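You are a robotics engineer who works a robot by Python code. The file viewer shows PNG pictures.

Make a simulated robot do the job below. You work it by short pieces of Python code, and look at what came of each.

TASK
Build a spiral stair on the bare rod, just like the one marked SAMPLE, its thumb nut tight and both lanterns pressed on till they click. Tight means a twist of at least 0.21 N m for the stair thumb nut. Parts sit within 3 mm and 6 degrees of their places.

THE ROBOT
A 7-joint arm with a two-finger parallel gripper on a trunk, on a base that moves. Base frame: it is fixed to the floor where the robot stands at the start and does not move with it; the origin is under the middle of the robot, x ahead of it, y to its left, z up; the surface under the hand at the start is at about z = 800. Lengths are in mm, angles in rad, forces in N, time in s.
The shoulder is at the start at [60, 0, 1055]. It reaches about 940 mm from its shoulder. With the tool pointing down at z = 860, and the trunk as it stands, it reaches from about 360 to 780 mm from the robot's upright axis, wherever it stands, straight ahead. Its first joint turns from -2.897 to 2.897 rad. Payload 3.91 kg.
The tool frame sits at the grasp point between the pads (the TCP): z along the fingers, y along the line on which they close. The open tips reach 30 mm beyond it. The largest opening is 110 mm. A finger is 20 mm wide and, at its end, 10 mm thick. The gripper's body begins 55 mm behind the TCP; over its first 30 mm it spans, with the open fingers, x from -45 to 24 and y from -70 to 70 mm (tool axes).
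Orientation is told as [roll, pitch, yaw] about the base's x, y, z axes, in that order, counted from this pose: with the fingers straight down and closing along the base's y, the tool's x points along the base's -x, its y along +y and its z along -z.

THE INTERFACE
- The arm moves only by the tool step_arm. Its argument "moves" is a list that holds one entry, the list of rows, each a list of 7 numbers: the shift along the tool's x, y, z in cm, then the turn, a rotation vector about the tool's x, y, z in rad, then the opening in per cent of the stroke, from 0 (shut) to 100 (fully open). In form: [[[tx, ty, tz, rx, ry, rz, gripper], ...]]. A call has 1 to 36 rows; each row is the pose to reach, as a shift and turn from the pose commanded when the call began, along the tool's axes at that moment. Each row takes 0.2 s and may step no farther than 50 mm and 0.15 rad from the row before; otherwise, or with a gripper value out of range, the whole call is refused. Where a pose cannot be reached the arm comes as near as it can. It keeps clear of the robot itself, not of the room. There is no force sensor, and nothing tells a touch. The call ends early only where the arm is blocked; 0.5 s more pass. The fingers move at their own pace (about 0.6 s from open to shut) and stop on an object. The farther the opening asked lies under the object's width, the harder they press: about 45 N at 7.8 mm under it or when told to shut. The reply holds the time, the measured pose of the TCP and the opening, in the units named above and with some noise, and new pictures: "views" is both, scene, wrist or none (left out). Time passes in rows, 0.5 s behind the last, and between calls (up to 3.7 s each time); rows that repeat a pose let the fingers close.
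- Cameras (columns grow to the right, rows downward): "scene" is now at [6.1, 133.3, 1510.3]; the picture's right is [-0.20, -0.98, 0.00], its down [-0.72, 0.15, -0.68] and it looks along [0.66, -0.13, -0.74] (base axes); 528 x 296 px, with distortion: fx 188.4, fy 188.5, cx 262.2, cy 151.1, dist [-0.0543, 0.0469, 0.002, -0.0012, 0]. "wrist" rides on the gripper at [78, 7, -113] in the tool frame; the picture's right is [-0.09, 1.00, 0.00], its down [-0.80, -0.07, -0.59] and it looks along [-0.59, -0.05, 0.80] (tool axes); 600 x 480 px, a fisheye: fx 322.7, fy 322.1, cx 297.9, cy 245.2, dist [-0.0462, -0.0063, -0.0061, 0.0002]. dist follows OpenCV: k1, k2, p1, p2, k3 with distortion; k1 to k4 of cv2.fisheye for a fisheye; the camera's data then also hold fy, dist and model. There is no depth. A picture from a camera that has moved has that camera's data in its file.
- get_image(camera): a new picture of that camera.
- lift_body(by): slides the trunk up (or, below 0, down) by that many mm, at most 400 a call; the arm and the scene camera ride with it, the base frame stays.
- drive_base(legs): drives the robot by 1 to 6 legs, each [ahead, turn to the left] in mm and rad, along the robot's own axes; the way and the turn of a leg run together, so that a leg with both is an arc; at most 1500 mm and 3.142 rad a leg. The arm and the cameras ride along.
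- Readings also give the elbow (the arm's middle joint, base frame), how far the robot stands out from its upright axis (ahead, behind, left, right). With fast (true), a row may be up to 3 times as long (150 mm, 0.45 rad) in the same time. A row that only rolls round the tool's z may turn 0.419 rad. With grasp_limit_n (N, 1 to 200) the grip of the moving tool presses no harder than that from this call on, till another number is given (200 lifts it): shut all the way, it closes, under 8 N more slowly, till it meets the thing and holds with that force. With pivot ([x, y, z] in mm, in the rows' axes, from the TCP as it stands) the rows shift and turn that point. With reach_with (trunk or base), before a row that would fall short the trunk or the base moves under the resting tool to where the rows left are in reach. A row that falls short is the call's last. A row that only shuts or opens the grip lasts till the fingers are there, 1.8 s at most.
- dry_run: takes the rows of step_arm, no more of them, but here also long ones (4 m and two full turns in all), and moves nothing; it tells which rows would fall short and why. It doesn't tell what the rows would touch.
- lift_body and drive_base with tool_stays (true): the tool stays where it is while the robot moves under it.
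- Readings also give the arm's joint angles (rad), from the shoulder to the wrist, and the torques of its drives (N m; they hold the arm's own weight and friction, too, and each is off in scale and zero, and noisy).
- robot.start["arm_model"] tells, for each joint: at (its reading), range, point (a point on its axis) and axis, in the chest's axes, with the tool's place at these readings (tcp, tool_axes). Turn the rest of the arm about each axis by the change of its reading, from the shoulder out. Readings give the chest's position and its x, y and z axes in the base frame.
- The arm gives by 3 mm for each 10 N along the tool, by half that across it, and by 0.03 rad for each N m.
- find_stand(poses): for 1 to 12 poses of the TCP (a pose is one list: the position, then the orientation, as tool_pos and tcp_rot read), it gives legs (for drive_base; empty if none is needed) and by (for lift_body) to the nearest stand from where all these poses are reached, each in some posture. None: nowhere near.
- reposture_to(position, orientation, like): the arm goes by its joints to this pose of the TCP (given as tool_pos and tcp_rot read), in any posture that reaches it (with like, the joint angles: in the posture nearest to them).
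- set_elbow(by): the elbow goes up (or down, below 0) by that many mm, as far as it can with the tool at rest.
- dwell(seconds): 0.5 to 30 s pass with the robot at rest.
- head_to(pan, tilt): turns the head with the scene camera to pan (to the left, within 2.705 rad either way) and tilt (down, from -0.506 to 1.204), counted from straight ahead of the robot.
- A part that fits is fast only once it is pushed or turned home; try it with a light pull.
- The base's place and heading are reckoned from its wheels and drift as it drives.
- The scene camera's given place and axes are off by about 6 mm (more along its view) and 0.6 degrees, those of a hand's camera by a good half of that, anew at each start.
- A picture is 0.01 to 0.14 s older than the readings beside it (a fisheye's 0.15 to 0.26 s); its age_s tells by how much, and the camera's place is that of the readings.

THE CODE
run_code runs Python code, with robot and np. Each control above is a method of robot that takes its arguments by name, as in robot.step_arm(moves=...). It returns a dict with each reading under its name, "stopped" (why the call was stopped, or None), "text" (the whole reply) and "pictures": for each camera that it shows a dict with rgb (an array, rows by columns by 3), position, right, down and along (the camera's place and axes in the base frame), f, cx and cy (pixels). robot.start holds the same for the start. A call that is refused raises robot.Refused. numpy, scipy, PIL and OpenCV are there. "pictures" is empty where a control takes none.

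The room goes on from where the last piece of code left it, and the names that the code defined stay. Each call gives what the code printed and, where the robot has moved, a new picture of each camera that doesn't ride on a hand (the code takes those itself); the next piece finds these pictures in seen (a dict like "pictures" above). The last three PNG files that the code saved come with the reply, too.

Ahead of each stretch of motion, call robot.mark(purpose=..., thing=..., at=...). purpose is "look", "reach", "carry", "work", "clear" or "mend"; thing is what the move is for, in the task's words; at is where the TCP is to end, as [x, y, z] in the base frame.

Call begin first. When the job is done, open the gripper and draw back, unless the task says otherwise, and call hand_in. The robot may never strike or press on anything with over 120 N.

Request:
begin()

```text
The code runs in /workdir/runs/start0.
t: 0.0
tool_pos: [392.0, -127.5, 1142.9]
tcp_rot: [0.002, 0.0, -0.001]
opening: 110.4
joint angles: [0.22, -0.061, -0.14, 1.995, -0.009, 1.208, -0.356]
joint torques: [-0.15, -5.48, -0.02, -6.31, 0.01, 0.11, -0.07]
elbow: [70.8, -5.3, 1437.6]
trunk travel left (down, up): [-500.0, 110.0]
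robot x, y, heading: [1.1, 0.5, -0.0]
stands out: [442.0, 250.0, 258.0, 258.0]
chest position: [-0.0, -0.6, 1054.7]
chest axes: [[1.0, 0.0, 0.0], [0.0, 1.0, 0.0], [0.0, 0.0, 1.0]]
head pan, tilt: [-0.201, 0.826]
at 0 s; pictures: scene
```

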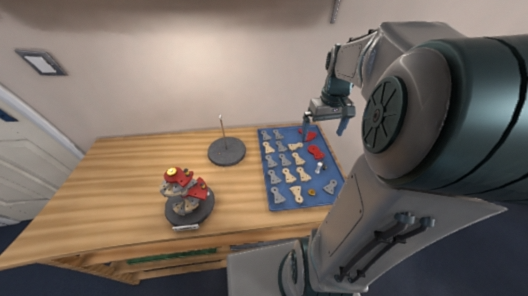

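```python
import numpy as np, cv2
from PIL import Image
print(robot.start.keys())
for k,v in robot.start.items():
    if k not in ('pictures',): print(k, v)
print({k:(v if k!='rgb' else v.shape) for k,v in robot.start['pictures']['scene'].items()})
w=robot.get_image(camera='wrist')
print(w['text'])
print({k:(v if k!='rgb' else v.shape) for k,v in w['pictures']['wrist'].items()})
s=robot.start['pictures']['scene']['rgb']
Image.fromarray(s[90:250,140:370]).resize((230*6,160*6),Image.BICUBIC).save('s.png')
Image.fromarray(w['pictures']['wrist']['rgb']).resize((1200,960),Image.BICUBIC).save('w.png')
```

```text
dict_keys(['stopped', 'text', 't', 'tool_pos', 'tcp_rot', 'opening', 'joint angles', 'joint torques', 'elbow', 'trunk travel left (down, up)', 'robot x, y, heading', 'stands out', 'chest position', 'chest axes', 'head pan, tilt', 'pictures', 'arm_model'])
stopped None
text t: 0.0
tool_pos: [392.0, -127.5, 1142.9]
tcp_rot: [0.002, 0.0, -0.001]
opening: 110.4
joint angles: [0.22, -0.061, -0.14, 1.995, -0.009, 1.208, -0.356]
joint torques: [-0.15, -5.48, -0.02, -6.31, 0.01, 0.11, -0.07]
elbow: [70.8, -5.3, 1437.6]
trunk travel left (down, up): [-500.0, 110.0]
robot x, y, heading: [1.1, 0.5, -0.0]
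stands out: [442.0, 250.0, 258.0, 258.0]
chest position: [-0.0, -0.6, 1054.7]
chest axes: [[1.0, 0.0, 0.0], [0.0, 1.0, 0.0], [0.0, 0.0, 1.0]]
head pan, tilt: [-0.201, 0.826]
t 0.0
tool_pos [392.0, -127.5, 1142.9]
tcp_rot [0.002, 0.0, -0.001]
opening 110.4
joint angles [0.22, -0.061, -0.14, 1.995, -0.009, 1.208, -0.356]
joint torques [-0.15, -5.48, -0.02, -6.31, 0.01, 0.11, -0.07]
elbow [70.8, -5.3, 1437.6]
trunk travel left (down, up) [-500.0, 110.0]
robot x, y, heading [1.1, 0.5, -0.0]
stands out [442.0, 250.0, 258.0, 258.0]
chest position [-0.0, -0.6, 1054.7]
chest axes [[1.0, 0.0, 0.0], [0.0, 1.0, 0.0], [0.0, 0.0, 1.0]]
head pan, tilt [-0.201, 0.826]
arm_model {'at': [0.21939, -0.06161, -0.13945, 1.99474, -0.00908, 1.20794, -0.35535], 'range': [[-2.86234, 2.86234], [-1.46608, 2.05949], [-2.56563, 2.56563], [0.03491, 2.56563], [-2.86234, 2.86234], [-2.00713, 2.00713], [-3.00197, 3.00197]], 'point': [[60.0, 0.0, -159.9], [60.0, 0.0, 0.1], [53.1, 1.5, 113.8], [72.5, -8.2, 381.6], [183.1, -49.7, 377.2], [391.7, -127.1, 292.7], [391.7, -127.1, 222.7]], 'axis': [[0.0, 0.0, -1.0], [0.2177, 0.976, 0.0], [-0.0601, 0.0134, 0.9981], [0.351, 0.9363, 0.0086], [0.8764, -0.3253, -0.3551], [0.348, 0.9375, 0.0001], [-0.0001, 0.0002, -1.0]], 'slides': [False, False, False, False, False, False, False], 'tcp': [391.7, -127.0, 87.7], 'tool_axes': [[-1.0, 0.0, 0.0001], [0.0, 1.0, 0.0002], [-0.0001, 0.0002, -1.0]]}
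{'position': array([   6.1,  133.3, 1510.3]), 'right': array([-0.199, -0.98 ,  0.   ]), 'down': array([-0.7206,  0.1463, -0.6777]), 'along': array([ 0.6642, -0.1349, -0.7353]), 'f': 188.4, 'cx': 262.2, 'cy': 151.1, 'fy': 188.5, 'dist': array([-0.0543,  0.0469,  0.002 , -0.0012,  0.    ]), 'model': 'radial', 'age_s': 0.107, 'rgb': (296, 528, 3)}
taken
{'position': array([ 312.1, -120.6, 1256.5]), 'right': array([ 8.850e-02,  9.961e-01, -7.000e-04]), 'down': array([ 0.8006, -0.0707,  0.595 ]), 'along': array([ 0.5926, -0.0532, -0.8038]), 'f': 322.7, 'cx': 297.9, 'cy': 245.2, 'fy': 322.1, 'dist': array([-0.0462, -0.0063, -0.0061,  0.0002]), 'model': 'fisheye', 'age_s': 0.18, 'rgb': (480, 600, 3)}
at 0 s; pictures: s.png, w.png
```

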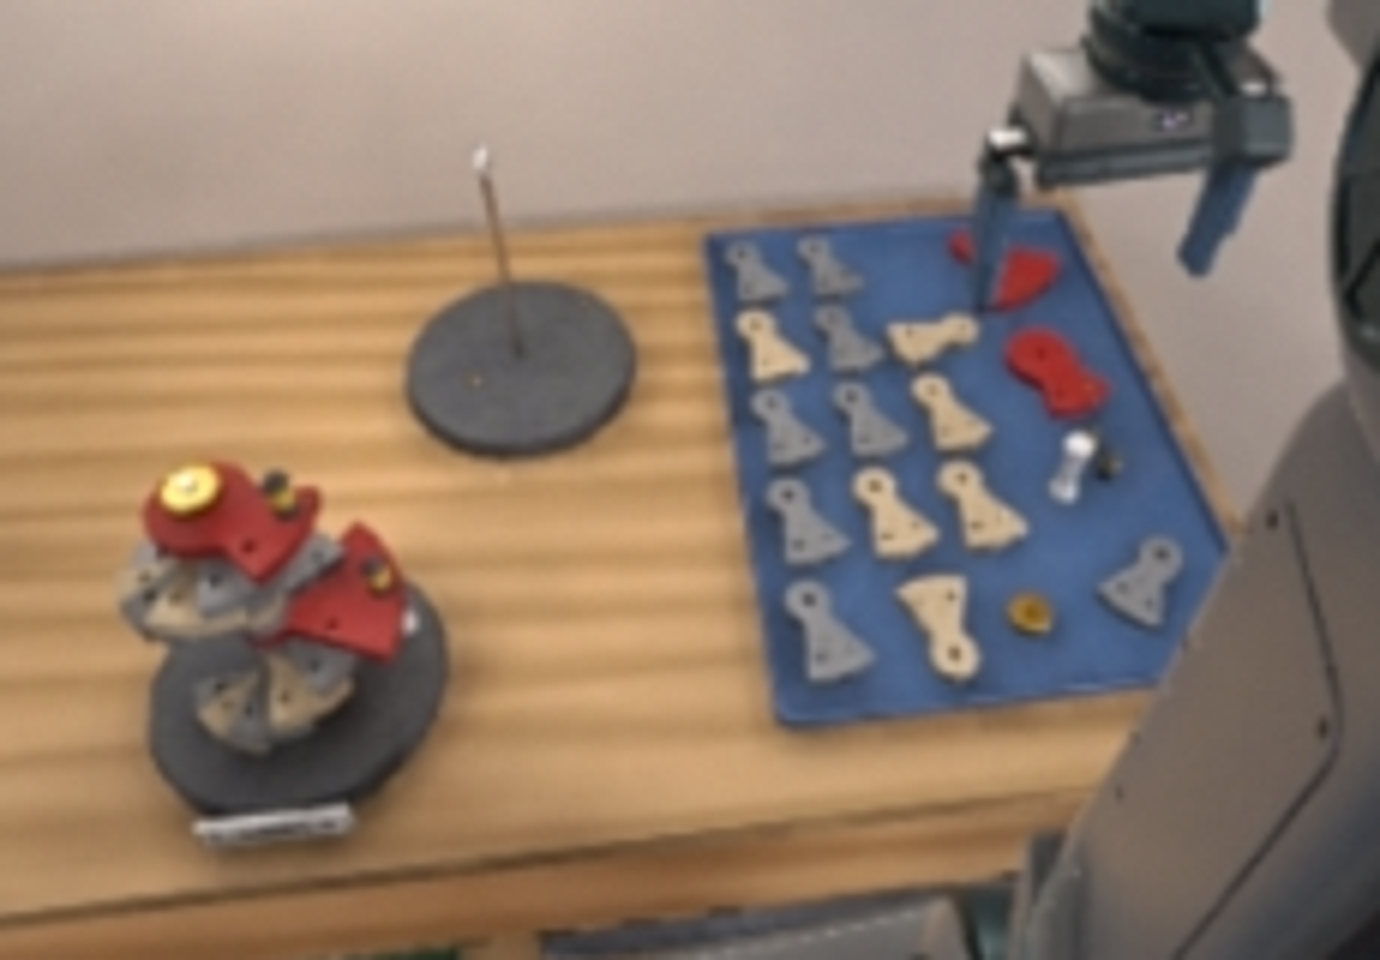

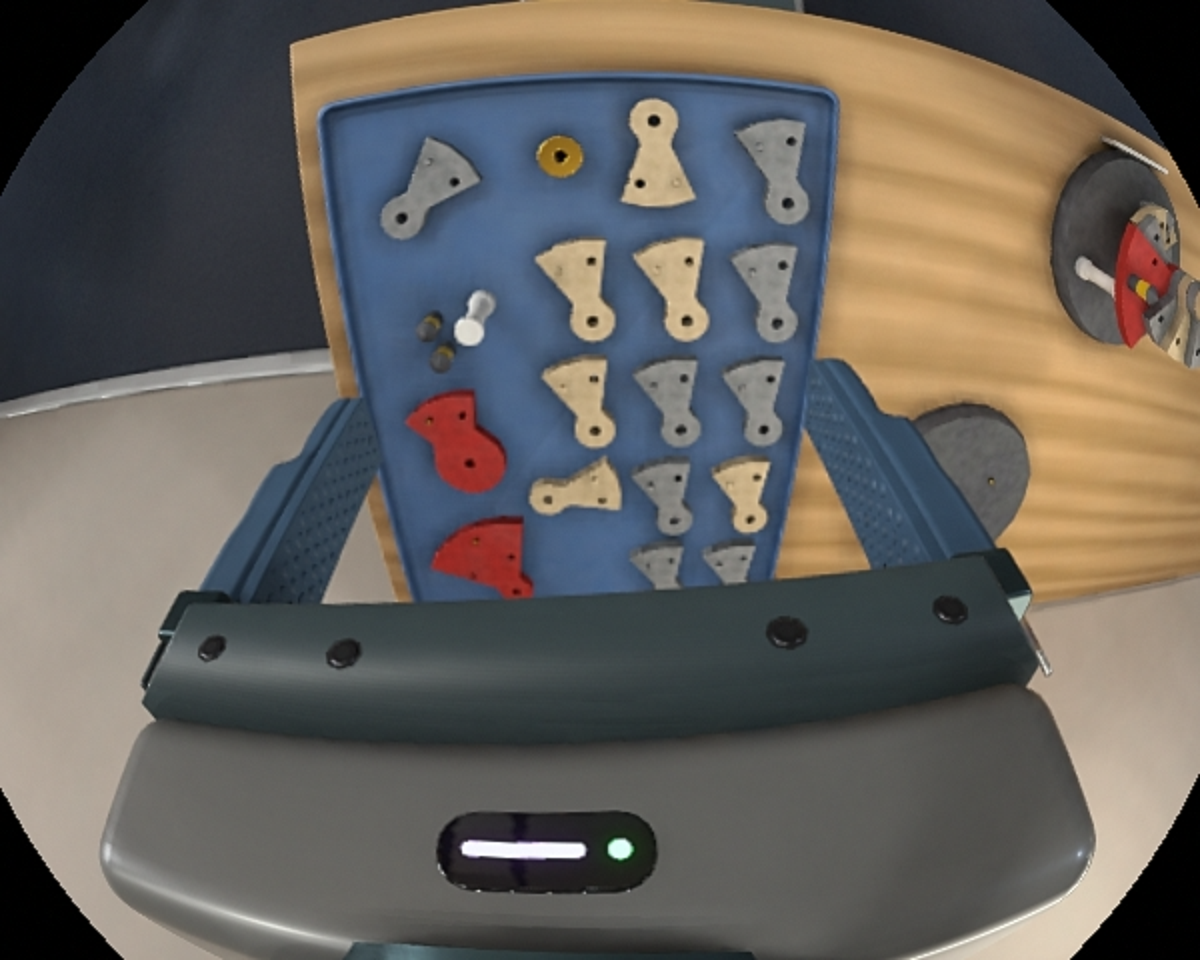

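```python
from scipy.spatial.transform import Rotation as Rot
from scipy.optimize import least_squares
import pickle
R0=np.diag([-1.,1.,-1.])
def rpy2R(rpy): return Rot.from_euler('xyz',rpy).as_matrix()@R0
def R2rpy(R): return Rot.from_matrix(R@R0.T).as_euler('xyz')
def camR(c):
    M=np.array([c['right'],c['down'],c['along']],float)
    U,_,Vt=np.linalg.svd(M); return U@Vt
def proj(c,P):
    P=np.asarray(P,float); sh=P.shape[:-1]; P=P.reshape(-1,3)
    X=(P-c['position'])@camR(c).T
    d=c['dist']
    if c['model']=='fisheye':
        r=np.hypot(X[:,0],X[:,1]); th=np.arctan2(r,X[:,2])
        td=th*(1+d[0]*th**2+d[1]*th**4+d[2]*th**6+d[3]*th**8)
        s=td/np.maximum(r,1e-9); x=X[:,0]*s; y=X[:,1]*s
    else:
        a=X[:,0]/X[:,2]; b=X[:,1]/X[:,2]; r2=a*a+b*b
        k=1+d[0]*r2+d[1]*r2**2+d[4]*r2**3
        x=a*k+2*d[2]*a*b+d[3]*(r2+2*a*a); y=b*k+d[2]*(r2+2*b*b)+2*d[3]*a*b
    return np.stack([c['f']*x+c['cx'],c['fy']*y+c['cy']],-1).reshape(sh+(2,))
def ray(c,uv):
    uv=np.asarray(uv,float); sh=uv.shape[:-1]; uv=uv.reshape(-1,2)
    x=(uv[:,0]-c['cx'])/c['f']; y=(uv[:,1]-c['cy'])/c['fy']; d=c['dist']
    if c['model']=='fisheye':
        td=np.hypot(x,y); th=td.copy()
        for _ in range(20):
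            th=td/(1+d[0]*th**2+d[1]*th**4+d[2]*th**6+d[3]*th**8)
        s=np.sin(th)/np.maximum(td,1e-9); X=np.stack([x*s,y*s,np.cos(th)],-1)
    else:
        a=x.copy(); b=y.copy()
        for _ in range(30):
            r2=a*a+b*b; k=1+d[0]*r2+d[1]*r2**2+d[4]*r2**3
            a=(x-2*d[2]*a*b-d[3]*(r2+2*a*a))/k; b=(y-d[2]*(r2+2*b*b)-2*d[3]*a*b)/k
        X=np.stack([a,b,np.ones_like(a)],-1); X/=np.linalg.norm(X,axis=1,keepdims=True)
    return (X@camR(c)).reshape(sh+(3,))
def onz(c,uv,z):
    r=ray(c,uv); t=(z-c['position'][2])/r[...,2]
    return c['position']+r*t[...,None]
def tri(obs):
    A=np.zeros((3,3)); b=np.zeros(3)
    for c,uv in obs:
        r=ray(c,uv); M=np.eye(3)-np.outer(r,r); A+=M; b+=M@c['position']
    p=np.linalg.solve(A,b)
    return p,[np.round(proj(c,p)-np.array(uv),2) for c,uv in obs]
def snap(cam='wrist',n=4):
    ps=[robot.get_image(camera=cam)['pictures'][cam] for _ in range(n)]
    c=dict(ps[-1]); c['rgb']=np.clip(np.mean([p['rgb'].astype(np.float32) for p in ps],0)+.5,0,255).astype(np.uint8)
    for k in ('position','right','down','along'): c[k]=np.mean([p[k] for p in ps],0)
    c['pstd']=np.std([p['position'] for p in ps],0)
    return c
def ortho(c,x0,x1,y0,y1,z,s=3,grid=None):
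    # picture: up = +x, left = +y
    xs=x1-(np.arange(int((x1-x0)*s))+.5)/s; ys=y1-(np.arange(int((y1-y0)*s))+.5)/s
    X,Y=np.meshgrid(xs,ys,indexing='ij')
    uv=proj(c,np.stack([X,Y,np.full_like(X,z)],-1)).astype(np.float32)
    im=cv2.remap(c['rgb'],uv[...,0],uv[...,1],cv2.INTER_CUBIC)
    if grid:
        for x in np.arange(np.ceil(x0/grid)*grid,x1,grid):
            r=int((x1-x)*s); cv2.line(im,(0,r),(12,r),(0,255,0),1); cv2.putText(im,str(int(x)),(14,r+4),0,.4,(0,255,0),1)
        for y in np.arange(np.ceil(y0/grid)*grid,y1,grid):
            r=int((y1-y)*s); cv2.line(im,(r,0),(r,12),(0,255,0),1); cv2.putText(im,str(int(y)),(r-12,24),0,.4,(0,255,0),1)
    return im
def crop(c,u0,v0,u1,v1,s=4,tick=20,gamma=1.0):
    im=c['rgb'] if isinstance(c,dict) else c
    im=cv2.resize(im[v0:v1,u0:u1],None,fx=s,fy=s,interpolation=cv2.INTER_CUBIC)
    if gamma!=1: im=(255*(im/255.)**gamma).astype(np.uint8)
    if tick:
        for u in range(-(-u0//tick)*tick,u1,tick):
            x=int((u-u0+.5)*s); cv2.line(im,(x,0),(x,8),(0,255,0),1); cv2.putText(im,str(u),(x-12,20),0,.4,(0,255,0),1)
        for v in range(-(-v0//tick)*tick,v1,tick):
            y=int((v-v0+.5)*s); cv2.line(im,(0,y),(8,y),(0,255,0),1); cv2.putText(im,str(v),(10,y+4),0,.4,(0,255,0),1)
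    return im
def save(im,n): Image.fromarray(im).save(n)
W0=snap('wrist',8); S0=snap('scene',8)
print(W0['pstd'],S0['pstd'])
save(ortho(W0,230,800,-380,60,805,2.2,50),'a.png')
save(ortho(S0,230,800,-380,500,805,1.4,50),'b.png')
save(crop(S0,150,105,260,240,8,10),'c.png')
```

```text
[5.68434189e-14 1.42108547e-14 0.00000000e+00] [8.88178420e-16 2.84217094e-14 2.27373675e-13]
at 0 s; pictures: a.png, b.png, c.png
```

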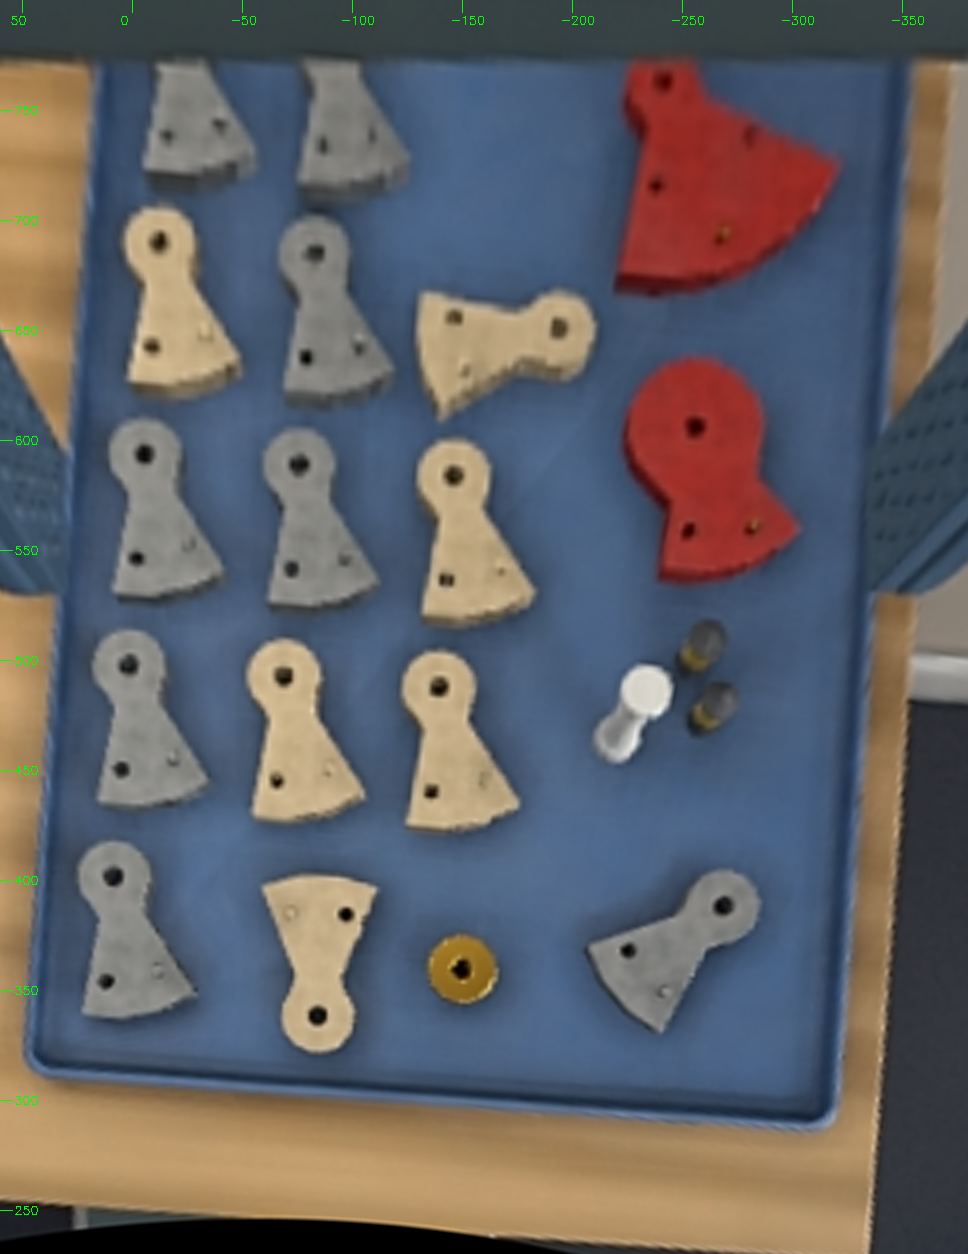

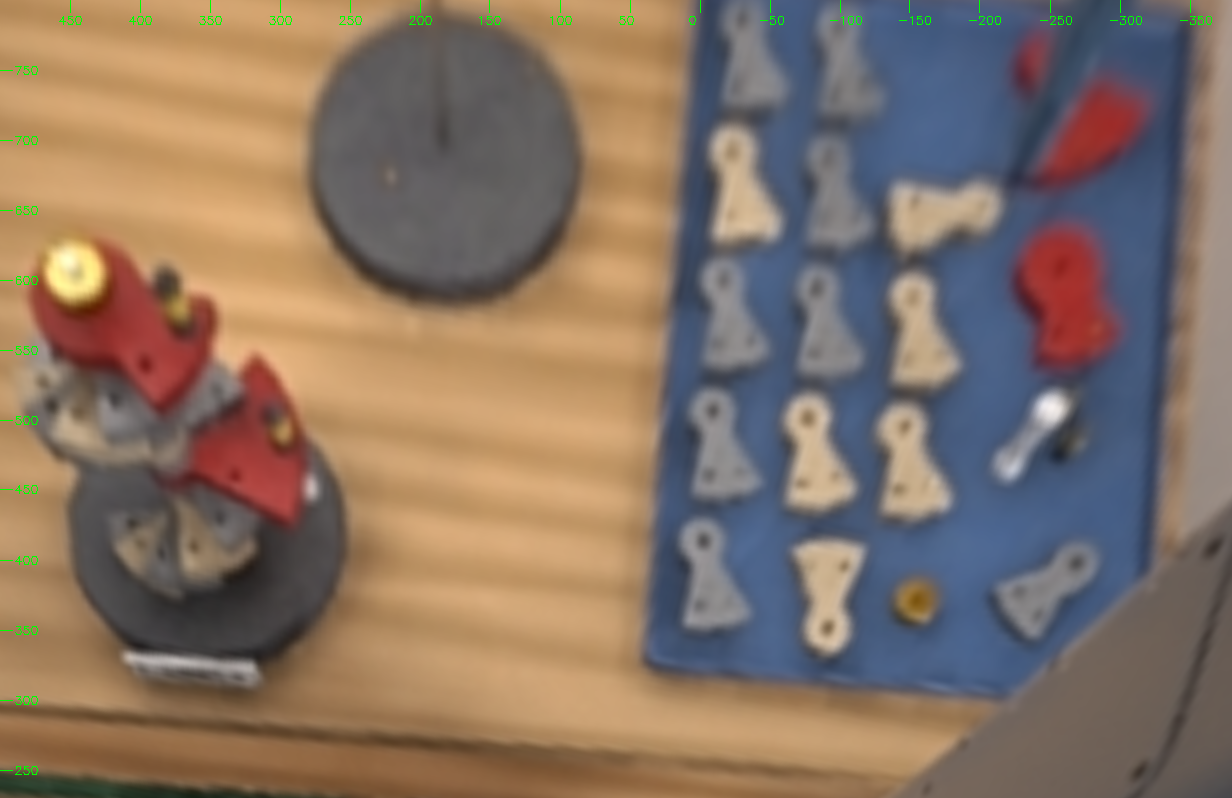

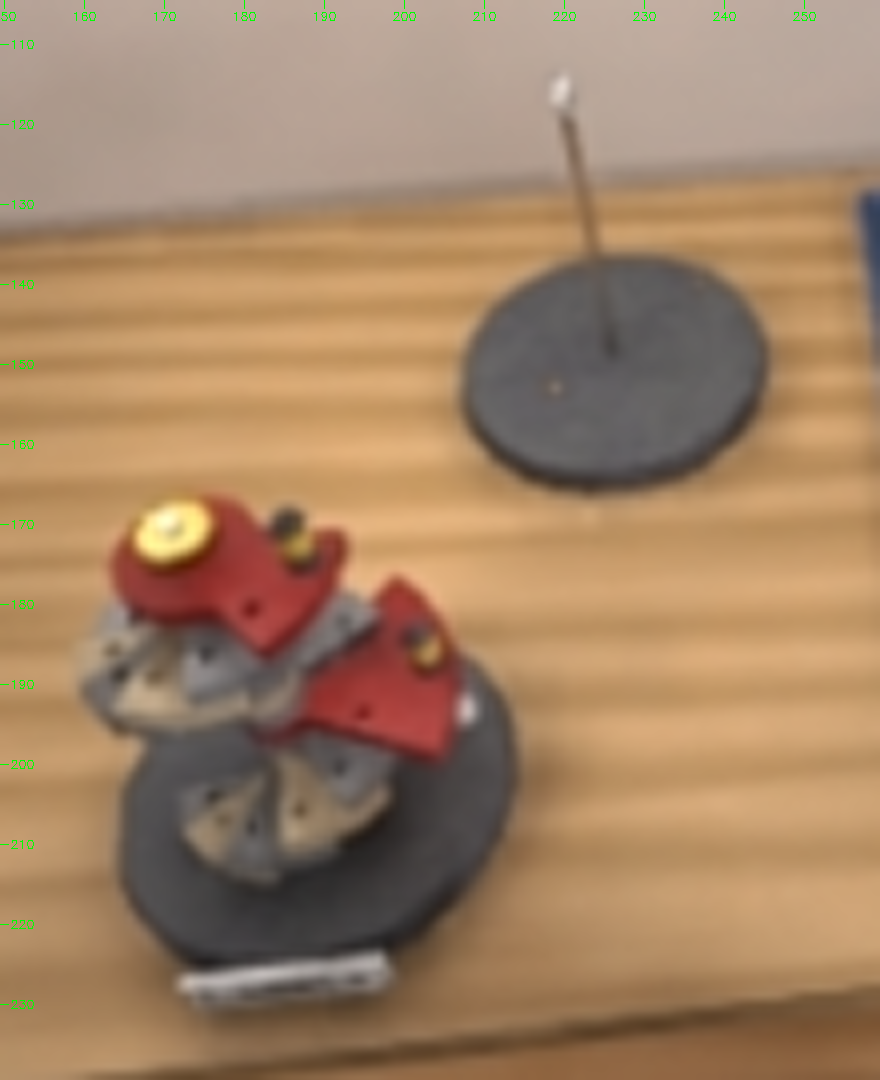

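```python
save(crop(W0,440,50,600,290,4,20),'a.png')
save(crop(W0,170,40,430,310,4,20),'b.png')
save(crop(S0,290,30,420,160,7,10),'c.png')
for z in (800,812):
    print(z,onz(S0,[225.8,148.5],z),onz(S0,[218.7,152.7],z),onz(W0,[495.5,240.5],z))
print(tri([(S0,[218.7,152.7]),(W0,[495.5,240.5])]))
print(tri([(S0,[311.5,191.7]),(W0,[280,78])]))
for z in range(900,1040,20):
    print(z,onz(S0,[219.6,114],z).round(),onz(S0,[171,171],z).round())
```

```text
800 [703.47425208 184.84850861 800.        ] [681.08414043 222.49767696 800.        ] [672.28182497 252.59376721 800.        ]
812 [691.69262315 183.97763419 812.        ] [669.6807761  220.99074732 812.        ] [662.81373756 242.78363533 812.        ]
(array([638.04685394, 216.76559796, 844.38721934]), [array([0.04, 0.13]), array([0.08, 0.33])])
(array([ 358.21322768, -147.25559982,  827.60183517]), [array([0.28, 0.13]), array([0.79, 0.49])])
900 [871. 193. 900.] [524. 405. 900.]
920 [843. 191. 920.] [507. 396. 920.]
940 [814. 189. 940.] [490. 387. 940.]
960 [786. 187. 960.] [473. 378. 960.]
980 [758. 185. 980.] [456. 369. 980.]
1000 [ 729.  183. 1000.] [ 439.  360. 1000.]
1020 [ 701.  181. 1020.] [ 422.  351. 1020.]
at 0 s; pictures: a.png, b.png, c.png
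```

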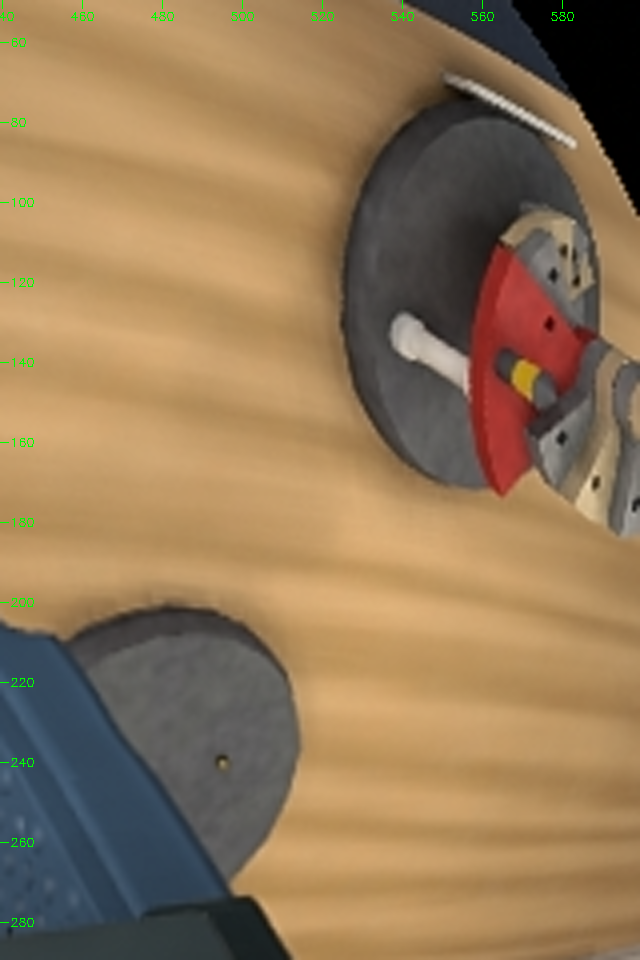

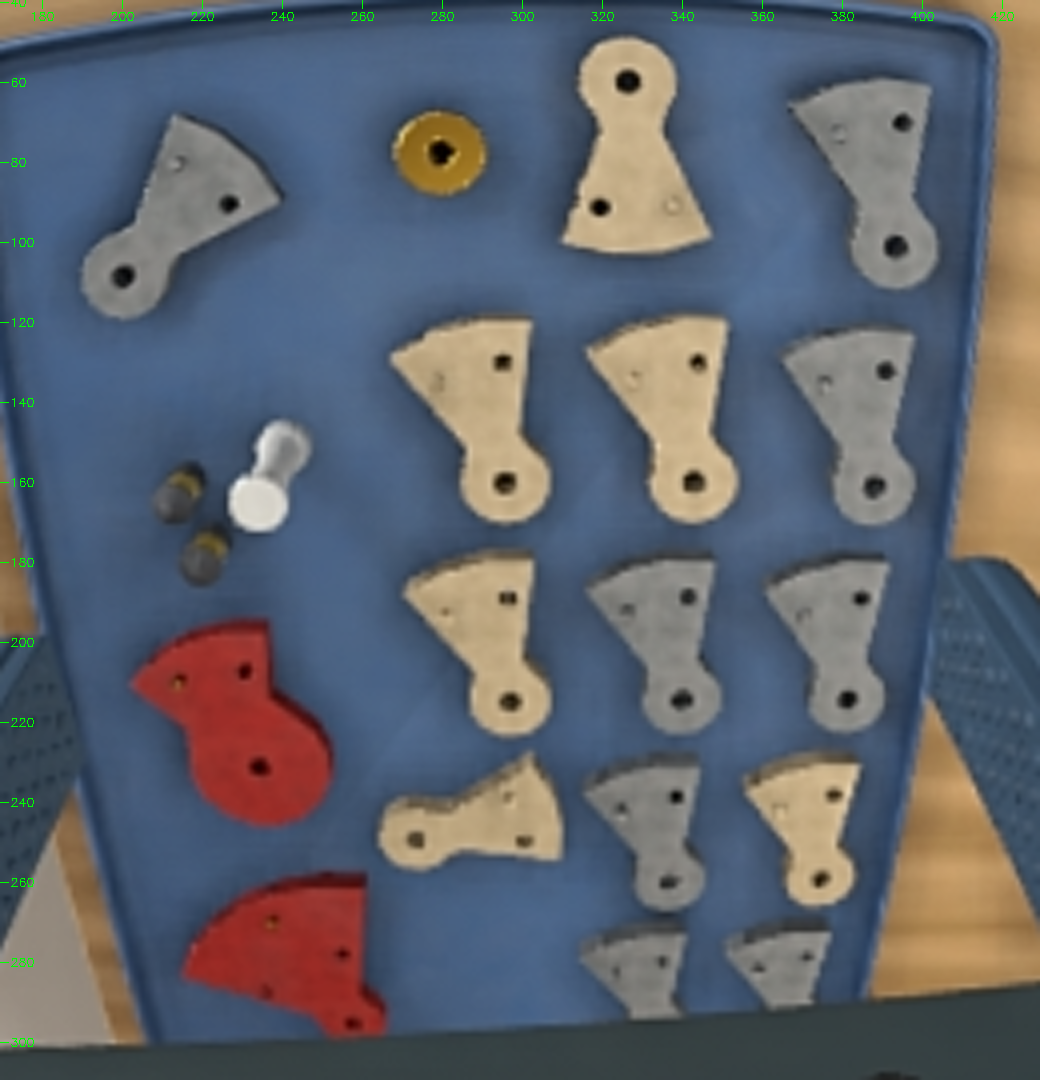

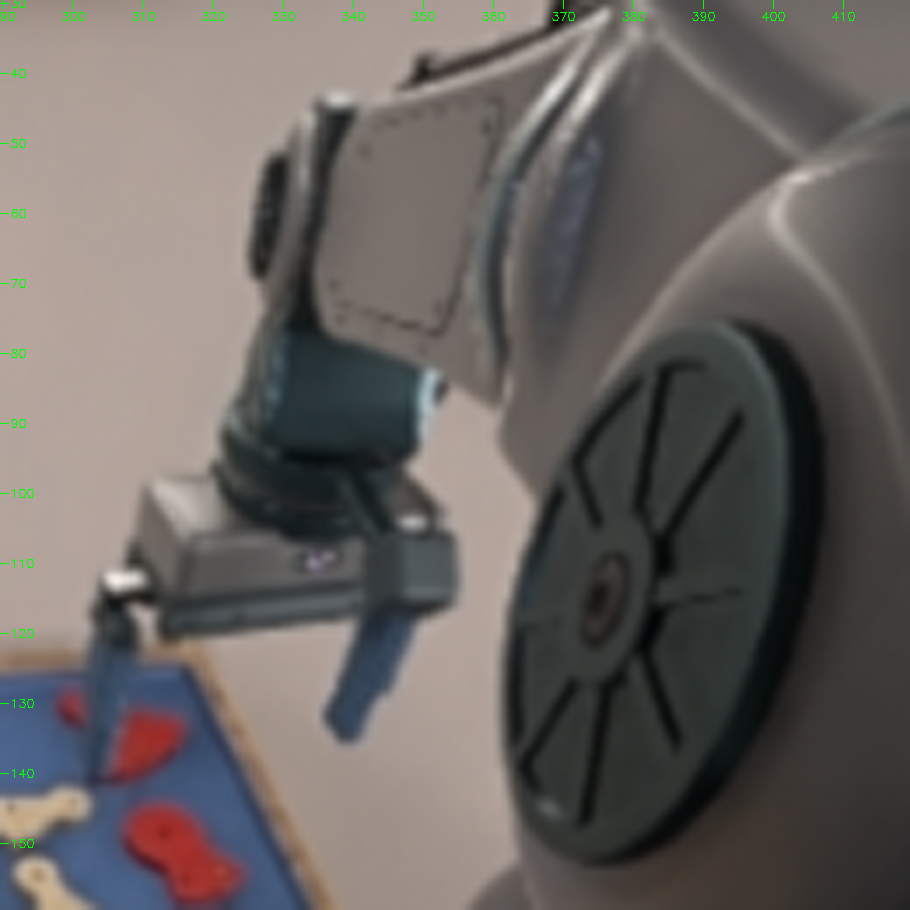

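```python
from scipy.spatial.transform import Slerp
D=np.deg2rad
def Rz(a): return Rot.from_euler('z',a).as_matrix()
def Ry(a): return Rot.from_euler('y',a).as_matrix()
def TR(yaw,tilt=0): return Rz(D(yaw))@Ry(-D(tilt))@R0
AM=robot.start['arm_model']
def fk(q,chest=np.array([0,-0.6,1054.7]),allp=False):
    R=np.eye(3); t=np.zeros(3); pts=[]
    for i in range(7):
        p=np.array(AM['point'][i]); a=np.array(AM['axis'][i]); a=a/np.linalg.norm(a)
        pts.append(R@p+t+chest)
        Ri=Rot.from_rotvec(a*(q[i]-AM['at'][i])).as_matrix()
        t=t+R@(p-Ri@p); R=R@Ri
    P=R@np.array(AM['tcp'])+t+chest; RR=R@np.array(AM['tool_axes']).T
    return (P,RR,np.array(pts)) if allp else (P,RR)
QL=np.array(AM['range'])
def ik(P,R,q0,chest=np.array([0,-0.6,1054.7])):
    q0=np.clip(np.array(q0,float),QL[:,0]+1e-3,QL[:,1]-1e-3)
    def f(q):
        p,r=fk(q,chest); return np.r_[p-P,300*Rot.from_matrix(r@R.T).as_rotvec(),1.0*(q-q0)]
    s=least_squares(f,q0,bounds=(QL[:,0],QL[:,1]))
    return s.x,np.linalg.norm(s.fun[:6])
class St: pass
st=St(); st.P=np.array([391.9,-127.5,1142.8]); st.R=TR(0,0); st.g=100.; st.last=robot.start; st.log=[]
def plan(wps,P0=None,R0_=None,g0=None,v=40.,w=0.13,blend=25.,acc=14.):
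    """wps: dicts P,R,g,v (mm per row on the way to it), b (corner blend). gives poses, one per row"""
    P0=st.P if P0 is None else P0; Rs=[st.R if R0_ is None else R0_]; Ps=[np.array(P0,float)]; gs=[st.g if g0 is None else g0]; vs=[]; bs=[0]
    for k in wps:
        Ps.append(np.array(k.get('P',Ps[-1]),float)); Rs.append(k.get('R',Rs[-1])); gs.append(k.get('g',gs[-1])); vs.append(k.get('v',v)); bs.append(k.get('b',blend))
    n=len(vs); L=[]
    for i in range(n):
        L.append(max(np.linalg.norm(Ps[i+1]-Ps[i]),Rot.from_matrix(Rs[i].T@Rs[i+1]).magnitude()*v/w,1e-3))
    S=np.r_[0,np.cumsum(L)]; N=max(int(S[-1]/0.25),20)+1; s=np.linspace(0,S[-1],N); ds=s[1]
    def frac(i,s):
        # progress along leg i, with parabolic blends at its corners
        def ramp(x,b): return np.where(x<=-b,0,np.where(x>=b,x,(x+b)**2/(4*max(b,1e-9))))
        b0=0 if i==0 else min(bs[i],L[i]/2,L[i-1]/2); b1=0 if i==n-1 else min(bs[i+1],L[i]/2,L[i+1]/2)
        return (ramp(s-S[i],b0)-ramp(s-S[i+1],b1))/L[i]
    vm=np.array(vs)[np.clip(np.searchsorted(S,s,side='right')-1,0,n-1)].astype(float); vm[0]=0; vm[-1]=0
    for i in range(1,N): vm[i]=min(vm[i],np.sqrt(vm[i-1]**2+2*acc*ds))
    for i in range(N-2,-1,-1): vm[i]=min(vm[i],np.sqrt(vm[i+1]**2+2*acc*ds))
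    T=np.r_[0,np.cumsum(2*ds/(vm[1:]+vm[:-1]))]; m=int(np.ceil(T[-1])); ss=np.interp(np.arange(1,m+1)/m*T[-1],T,s)
    out=[]
    for x in ss:
        P=Ps[0].copy(); R=Rs[0].copy(); g=gs[0]
        for i in range(n):
            f=float(frac(i,x)); P+=f*(Ps[i+1]-Ps[i]); g+=f*(gs[i+1]-gs[i])
            R=R@Rot.from_rotvec(f*Rot.from_matrix(Rs[i].T@Rs[i+1]).as_rotvec()).as_matrix()
        out.append((P,R,float(np.clip(g,0,100))))
    return out
def torows(poses,P=None,R=None):
    P=st.P if P is None else P; R=st.R if R is None else R
    return [[*map(float,R.T@(p-P)/10),*map(float,Rot.from_matrix(R.T@r).as_rotvec()),float(g)] for p,r,g in poses]
def report(r):
    P=np.array(r['tool_pos']); R=rpy2R(r['tcp_rot'])
    print('t',r['t'],'pos',P,'err',(P-st.P).round(1),'rot err',np.rad2deg(Rot.from_matrix(R@st.R.T).as_rotvec()).round(2),'open',r['opening'],'stopped',r['stopped'])
    print('   q',r['joint angles'],'tau',r['joint torques'],'chest',r['chest position'])
def run(poses,quiet=False,**kw):
    for i in range(0,len(poses),36):
        ch=poses[i:i+36]
        r=robot.step_arm(moves=[torows(ch)],**kw); st.last=r; st.log.append((ch[-1],{k:v for k,v in r.items() if k!='pictures'}))
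        st.P,st.R,st.g=ch[-1][0].copy(),ch[-1][1].copy(),ch[-1][2]
        if r['stopped']:
            print(r['text']); report(r); raise RuntimeError('stopped: '+str(r['stopped']))
    if not quiet: report(r)
    return r
def dry(poses):
    k=max(1,int(np.ceil(len(poses)/35))); ps=poses[::-1][::k][::-1]
    print(robot.dry_run(moves=[torows(ps)])['text'])
CAM=np.array([78,7,-113.])
VA=dict(P=[450,90,1060],R=TR(42,48)); VB=dict(P=[415,200,1005],R=TR(95,56))
p=plan([VA]); print(len(p)); dry(p)
p=plan([VA,VB]); print(len(p)); dry(p)
q=robot.start['joint angles']
for V in (VA,VB):
    q,e=ik(np.array(V['P']),V['R'],q); print(q.round(2),e,fk(q,allp=True)[2].round(), V['P']+V['R']@CAM)
```

```text
12
every row is in reach
19
every row is in reach
[ 0.06 -0.05  0.02  2.48  1.5   0.55 -2.06] 0.03783459404812994 [[ 6.000e+01 -1.000e+00  8.950e+02]
 [ 6.000e+01 -1.000e+00  1.055e+03]
 [ 5.400e+01 -0.000e+00  1.169e+03]
 [ 7.900e+01 -1.000e+00  1.436e+03]
 [ 1.810e+02 -5.000e+00  1.377e+03]
 [ 3.370e+02 -1.200e+01  1.197e+03]
 [ 3.750e+02  2.300e+01  1.150e+03]] [ 344.12387366    4.08813676 1077.64646213]
[ 0.05  0.34  0.15  2.27  1.21  1.03 -2.5 ] 0.003928780053248512 [[ 6.000e+01 -1.000e+00  8.950e+02]
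 [ 6.000e+01 -1.000e+00  1.055e+03]
 [ 9.800e+01 -3.000e+00  1.162e+03]
 [ 2.210e+02 -3.000e+00  1.401e+03]
 [ 3.100e+02  9.000e+00  1.324e+03]
 [ 4.300e+02  3.100e+01  1.120e+03]
 [ 4.250e+02  8.900e+01  1.080e+03]] [ 419.99297175   62.61407908 1003.52386743]
at 0 s; pictures: scene
```

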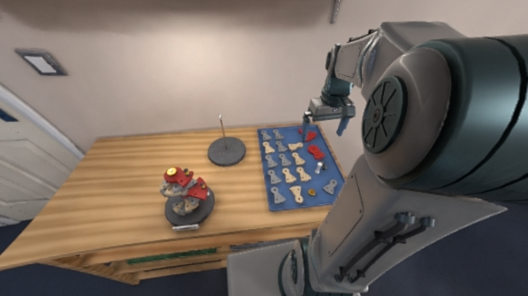

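```python
Rc0=TR(0,0).T@camR(W0).T   # camera axes in tool frame (columns)
def fakecam(P,R):
    c=dict(W0); c['position']=np.array(P)+R@CAM; M=(R@Rc0).T; c['right'],c['down'],c['along']=M; return c
pts=np.array([[660,183,835],[660,183,1050],[640,218,840],[405,345,835],[405,345,1050],[405,255,835],[500,345,835],[310,345,835]])
for V in (dict(P=[450,90,1060],R=TR(35,55)),dict(P=[470,110,1060],R=TR(30,55)),VB,dict(P=[430,200,1020],R=TR(100,56))):
    print(proj(fakecam(V['P'],V['R']),pts).round().tolist())
```

```text
[[260.0, 64.0], [269.0, 230.0], [291.0, 65.0], [496.0, 25.0], [545.0, 210.0], [456.0, -14.0], [437.0, 48.0], [555.0, 11.0]]
[[267.0, 54.0], [277.0, 228.0], [300.0, 54.0], [513.0, 6.0], [576.0, 207.0], [466.0, -38.0], [454.0, 32.0], [568.0, -7.0]]
[[-7.0, 61.0], [-29.0, 326.0], [21.0, 67.0], [290.0, 62.0], [307.0, 284.0], [292.0, 8.0], [195.0, 72.0], [383.0, 63.0]]
[[-0.0, 33.0], [-41.0, 312.0], [25.0, 41.0], [291.0, 51.0], [308.0, 267.0], [304.0, -3.0], [197.0, 57.0], [380.0, 56.0]]
at 0 s; pictures: none, as the robot has not moved
```

```python
VA=dict(P=[480,95,1065],R=TR(38,50)); VB=dict(P=[420,200,1015],R=TR(95,55))
robot.mark(purpose='look',thing='bare rod and SAMPLE stair',at=VA['P'])
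r=run(plan([VA]))
def shot(n=4):
    c=snap('wrist',n); c['tcp']=np.array(st.last['tool_pos']); c['rot']=np.array(st.last['tcp_rot']); c['cmd']=(st.P.copy(),st.R.copy()); c['open']=st.last['opening']; return c
W0['tcp']=np.array(robot.start['tool_pos']); W0['rot']=np.array(robot.start['tcp_rot']); W0['cmd']=(np.array([391.9,-127.5,1142.8]),TR(0,0))
WA=shot(6)
print(WA['position'],st.P+st.R@CAM)
save(crop(WA,0,0,600,330,2,20),'a.png')
save(crop(WA,400,0,600,260,4,20)[::-1,::-1].copy(),'b.png')
```

```text
t 2.8 pos [ 478.9   95.3 1064.6] err [-1.1  0.3 -0.4] rot err [-0.34  0.07 -0.16] open 110.4 stopped None
   q [-0.183, -0.003, -0.185, 2.424, 1.625, 0.487, -2.101] tau [-0.53, -5.15, 0.28, -5.83, 0.23, 0.62, -0.08] chest [-0.0, -0.5, 1054.7]
[ 366.5   17.1 1077. ] [ 367.96894061   16.35487109 1077.88353333]
at 3 s; pictures: scene, a.png, b.png
```

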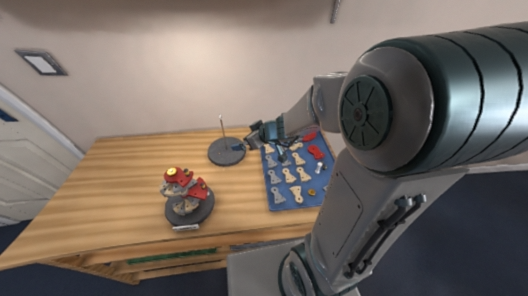

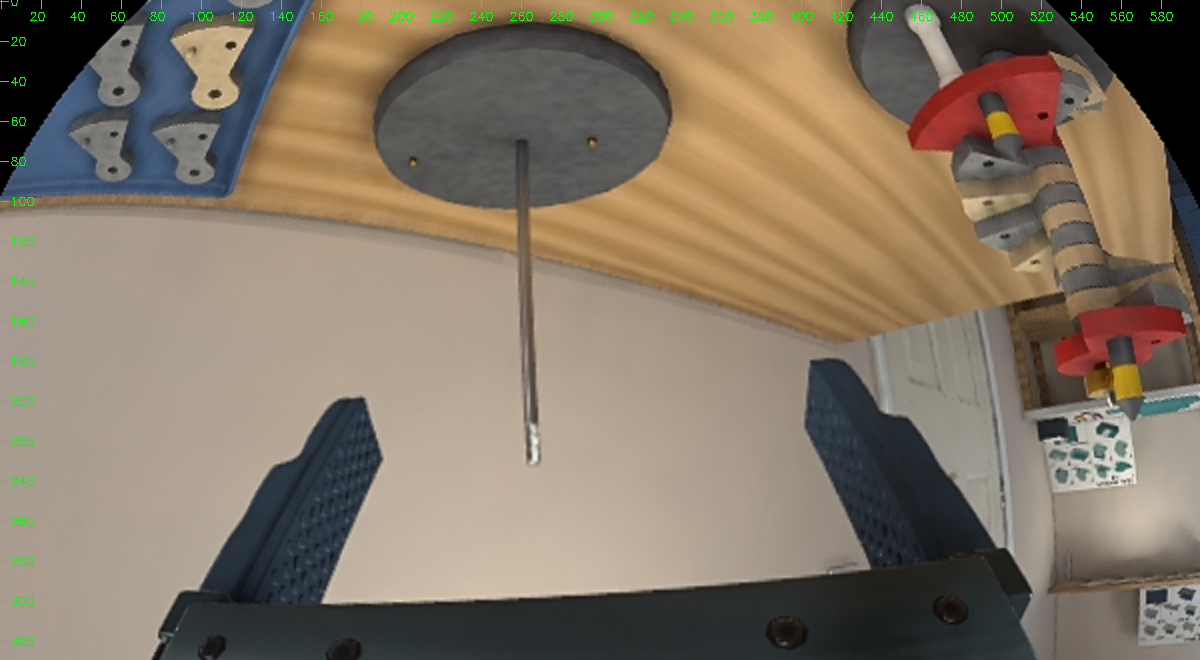

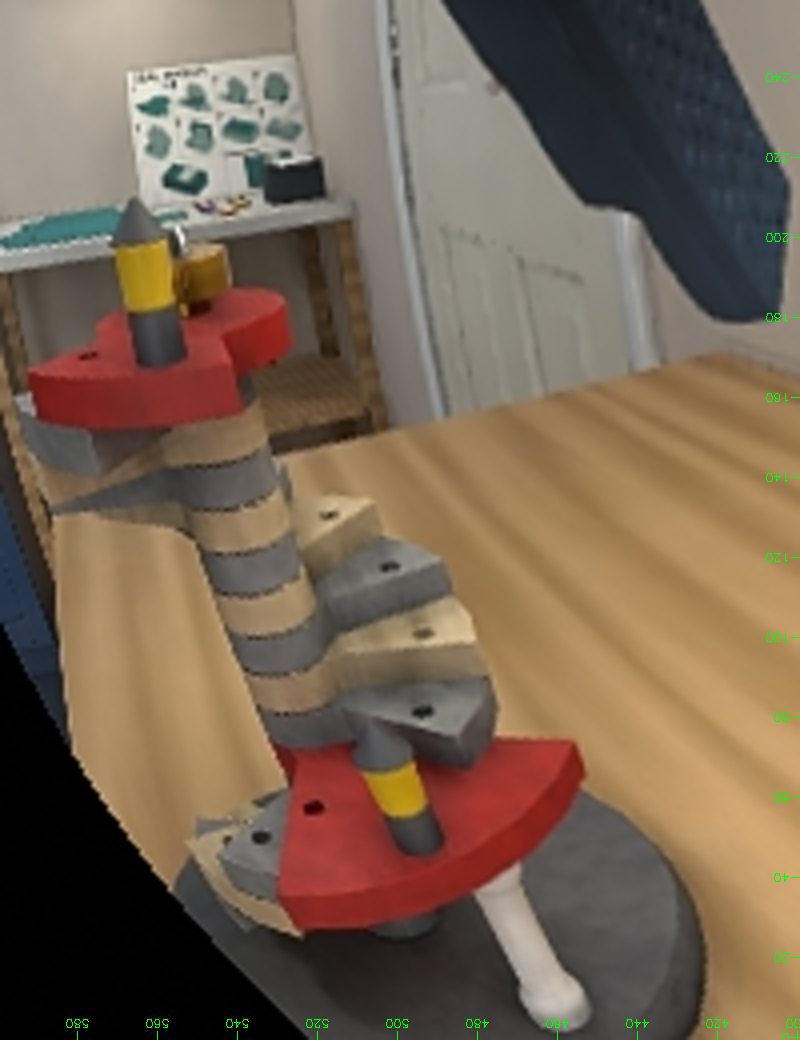

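```python
print(tri([(S0,[219.6,113.8]),(WA,[266.5,231])]))
print(tri([(S0,[218.7,152.7]),(WA,[295.5,70.5]),(W0,[495.5,240.5])]))
print(tri([(S0,[185.2,168.5]),(WA,[565.3,209])]))
VB=dict(P=[400,190,990],R=TR(92,58))
p=plan([VB]); dry(p)
robot.mark(purpose='look',thing='SAMPLE stair',at=VB['P'])
r=run(p)
WB=shot(6)
save(crop(WB,150,0,450,310,4,20)[::-1,::-1].copy(),'a.png')
save(crop(WB,0,0,600,330,2,20),'b.png')
```

```text
(array([ 668.2841163 ,  182.3563276 , 1039.44271884]), [array([-0.69,  1.02]), array([-3.69,  3.01])])
(array([638.85043787, 217.92374356, 840.74819561]), [array([-0.08,  0.55]), array([-1.09,  2.49]), array([-0.38, -0.51])])
(array([ 393.03444923,  294.65963437, 1051.44627551]), [array([0.12, 0.9 ]), array([-1.75,  2.54])])
every row is in reach
t 5.3 pos [401.1 191.9 989.2] err [ 1.1  1.9 -0.8] rot err [-0.08  0.06 -0.06] open 110.4 stopped None
   q [-0.157, 0.349, -0.119, 2.356, 1.339, 1.101, -2.642] tau [0.31, -8.49, -0.04, -3.68, 0.35, 1.24, -0.08] chest [-0.0, -0.4, 1054.7]
at 5 s; pictures: scene, a.png, b.png
```

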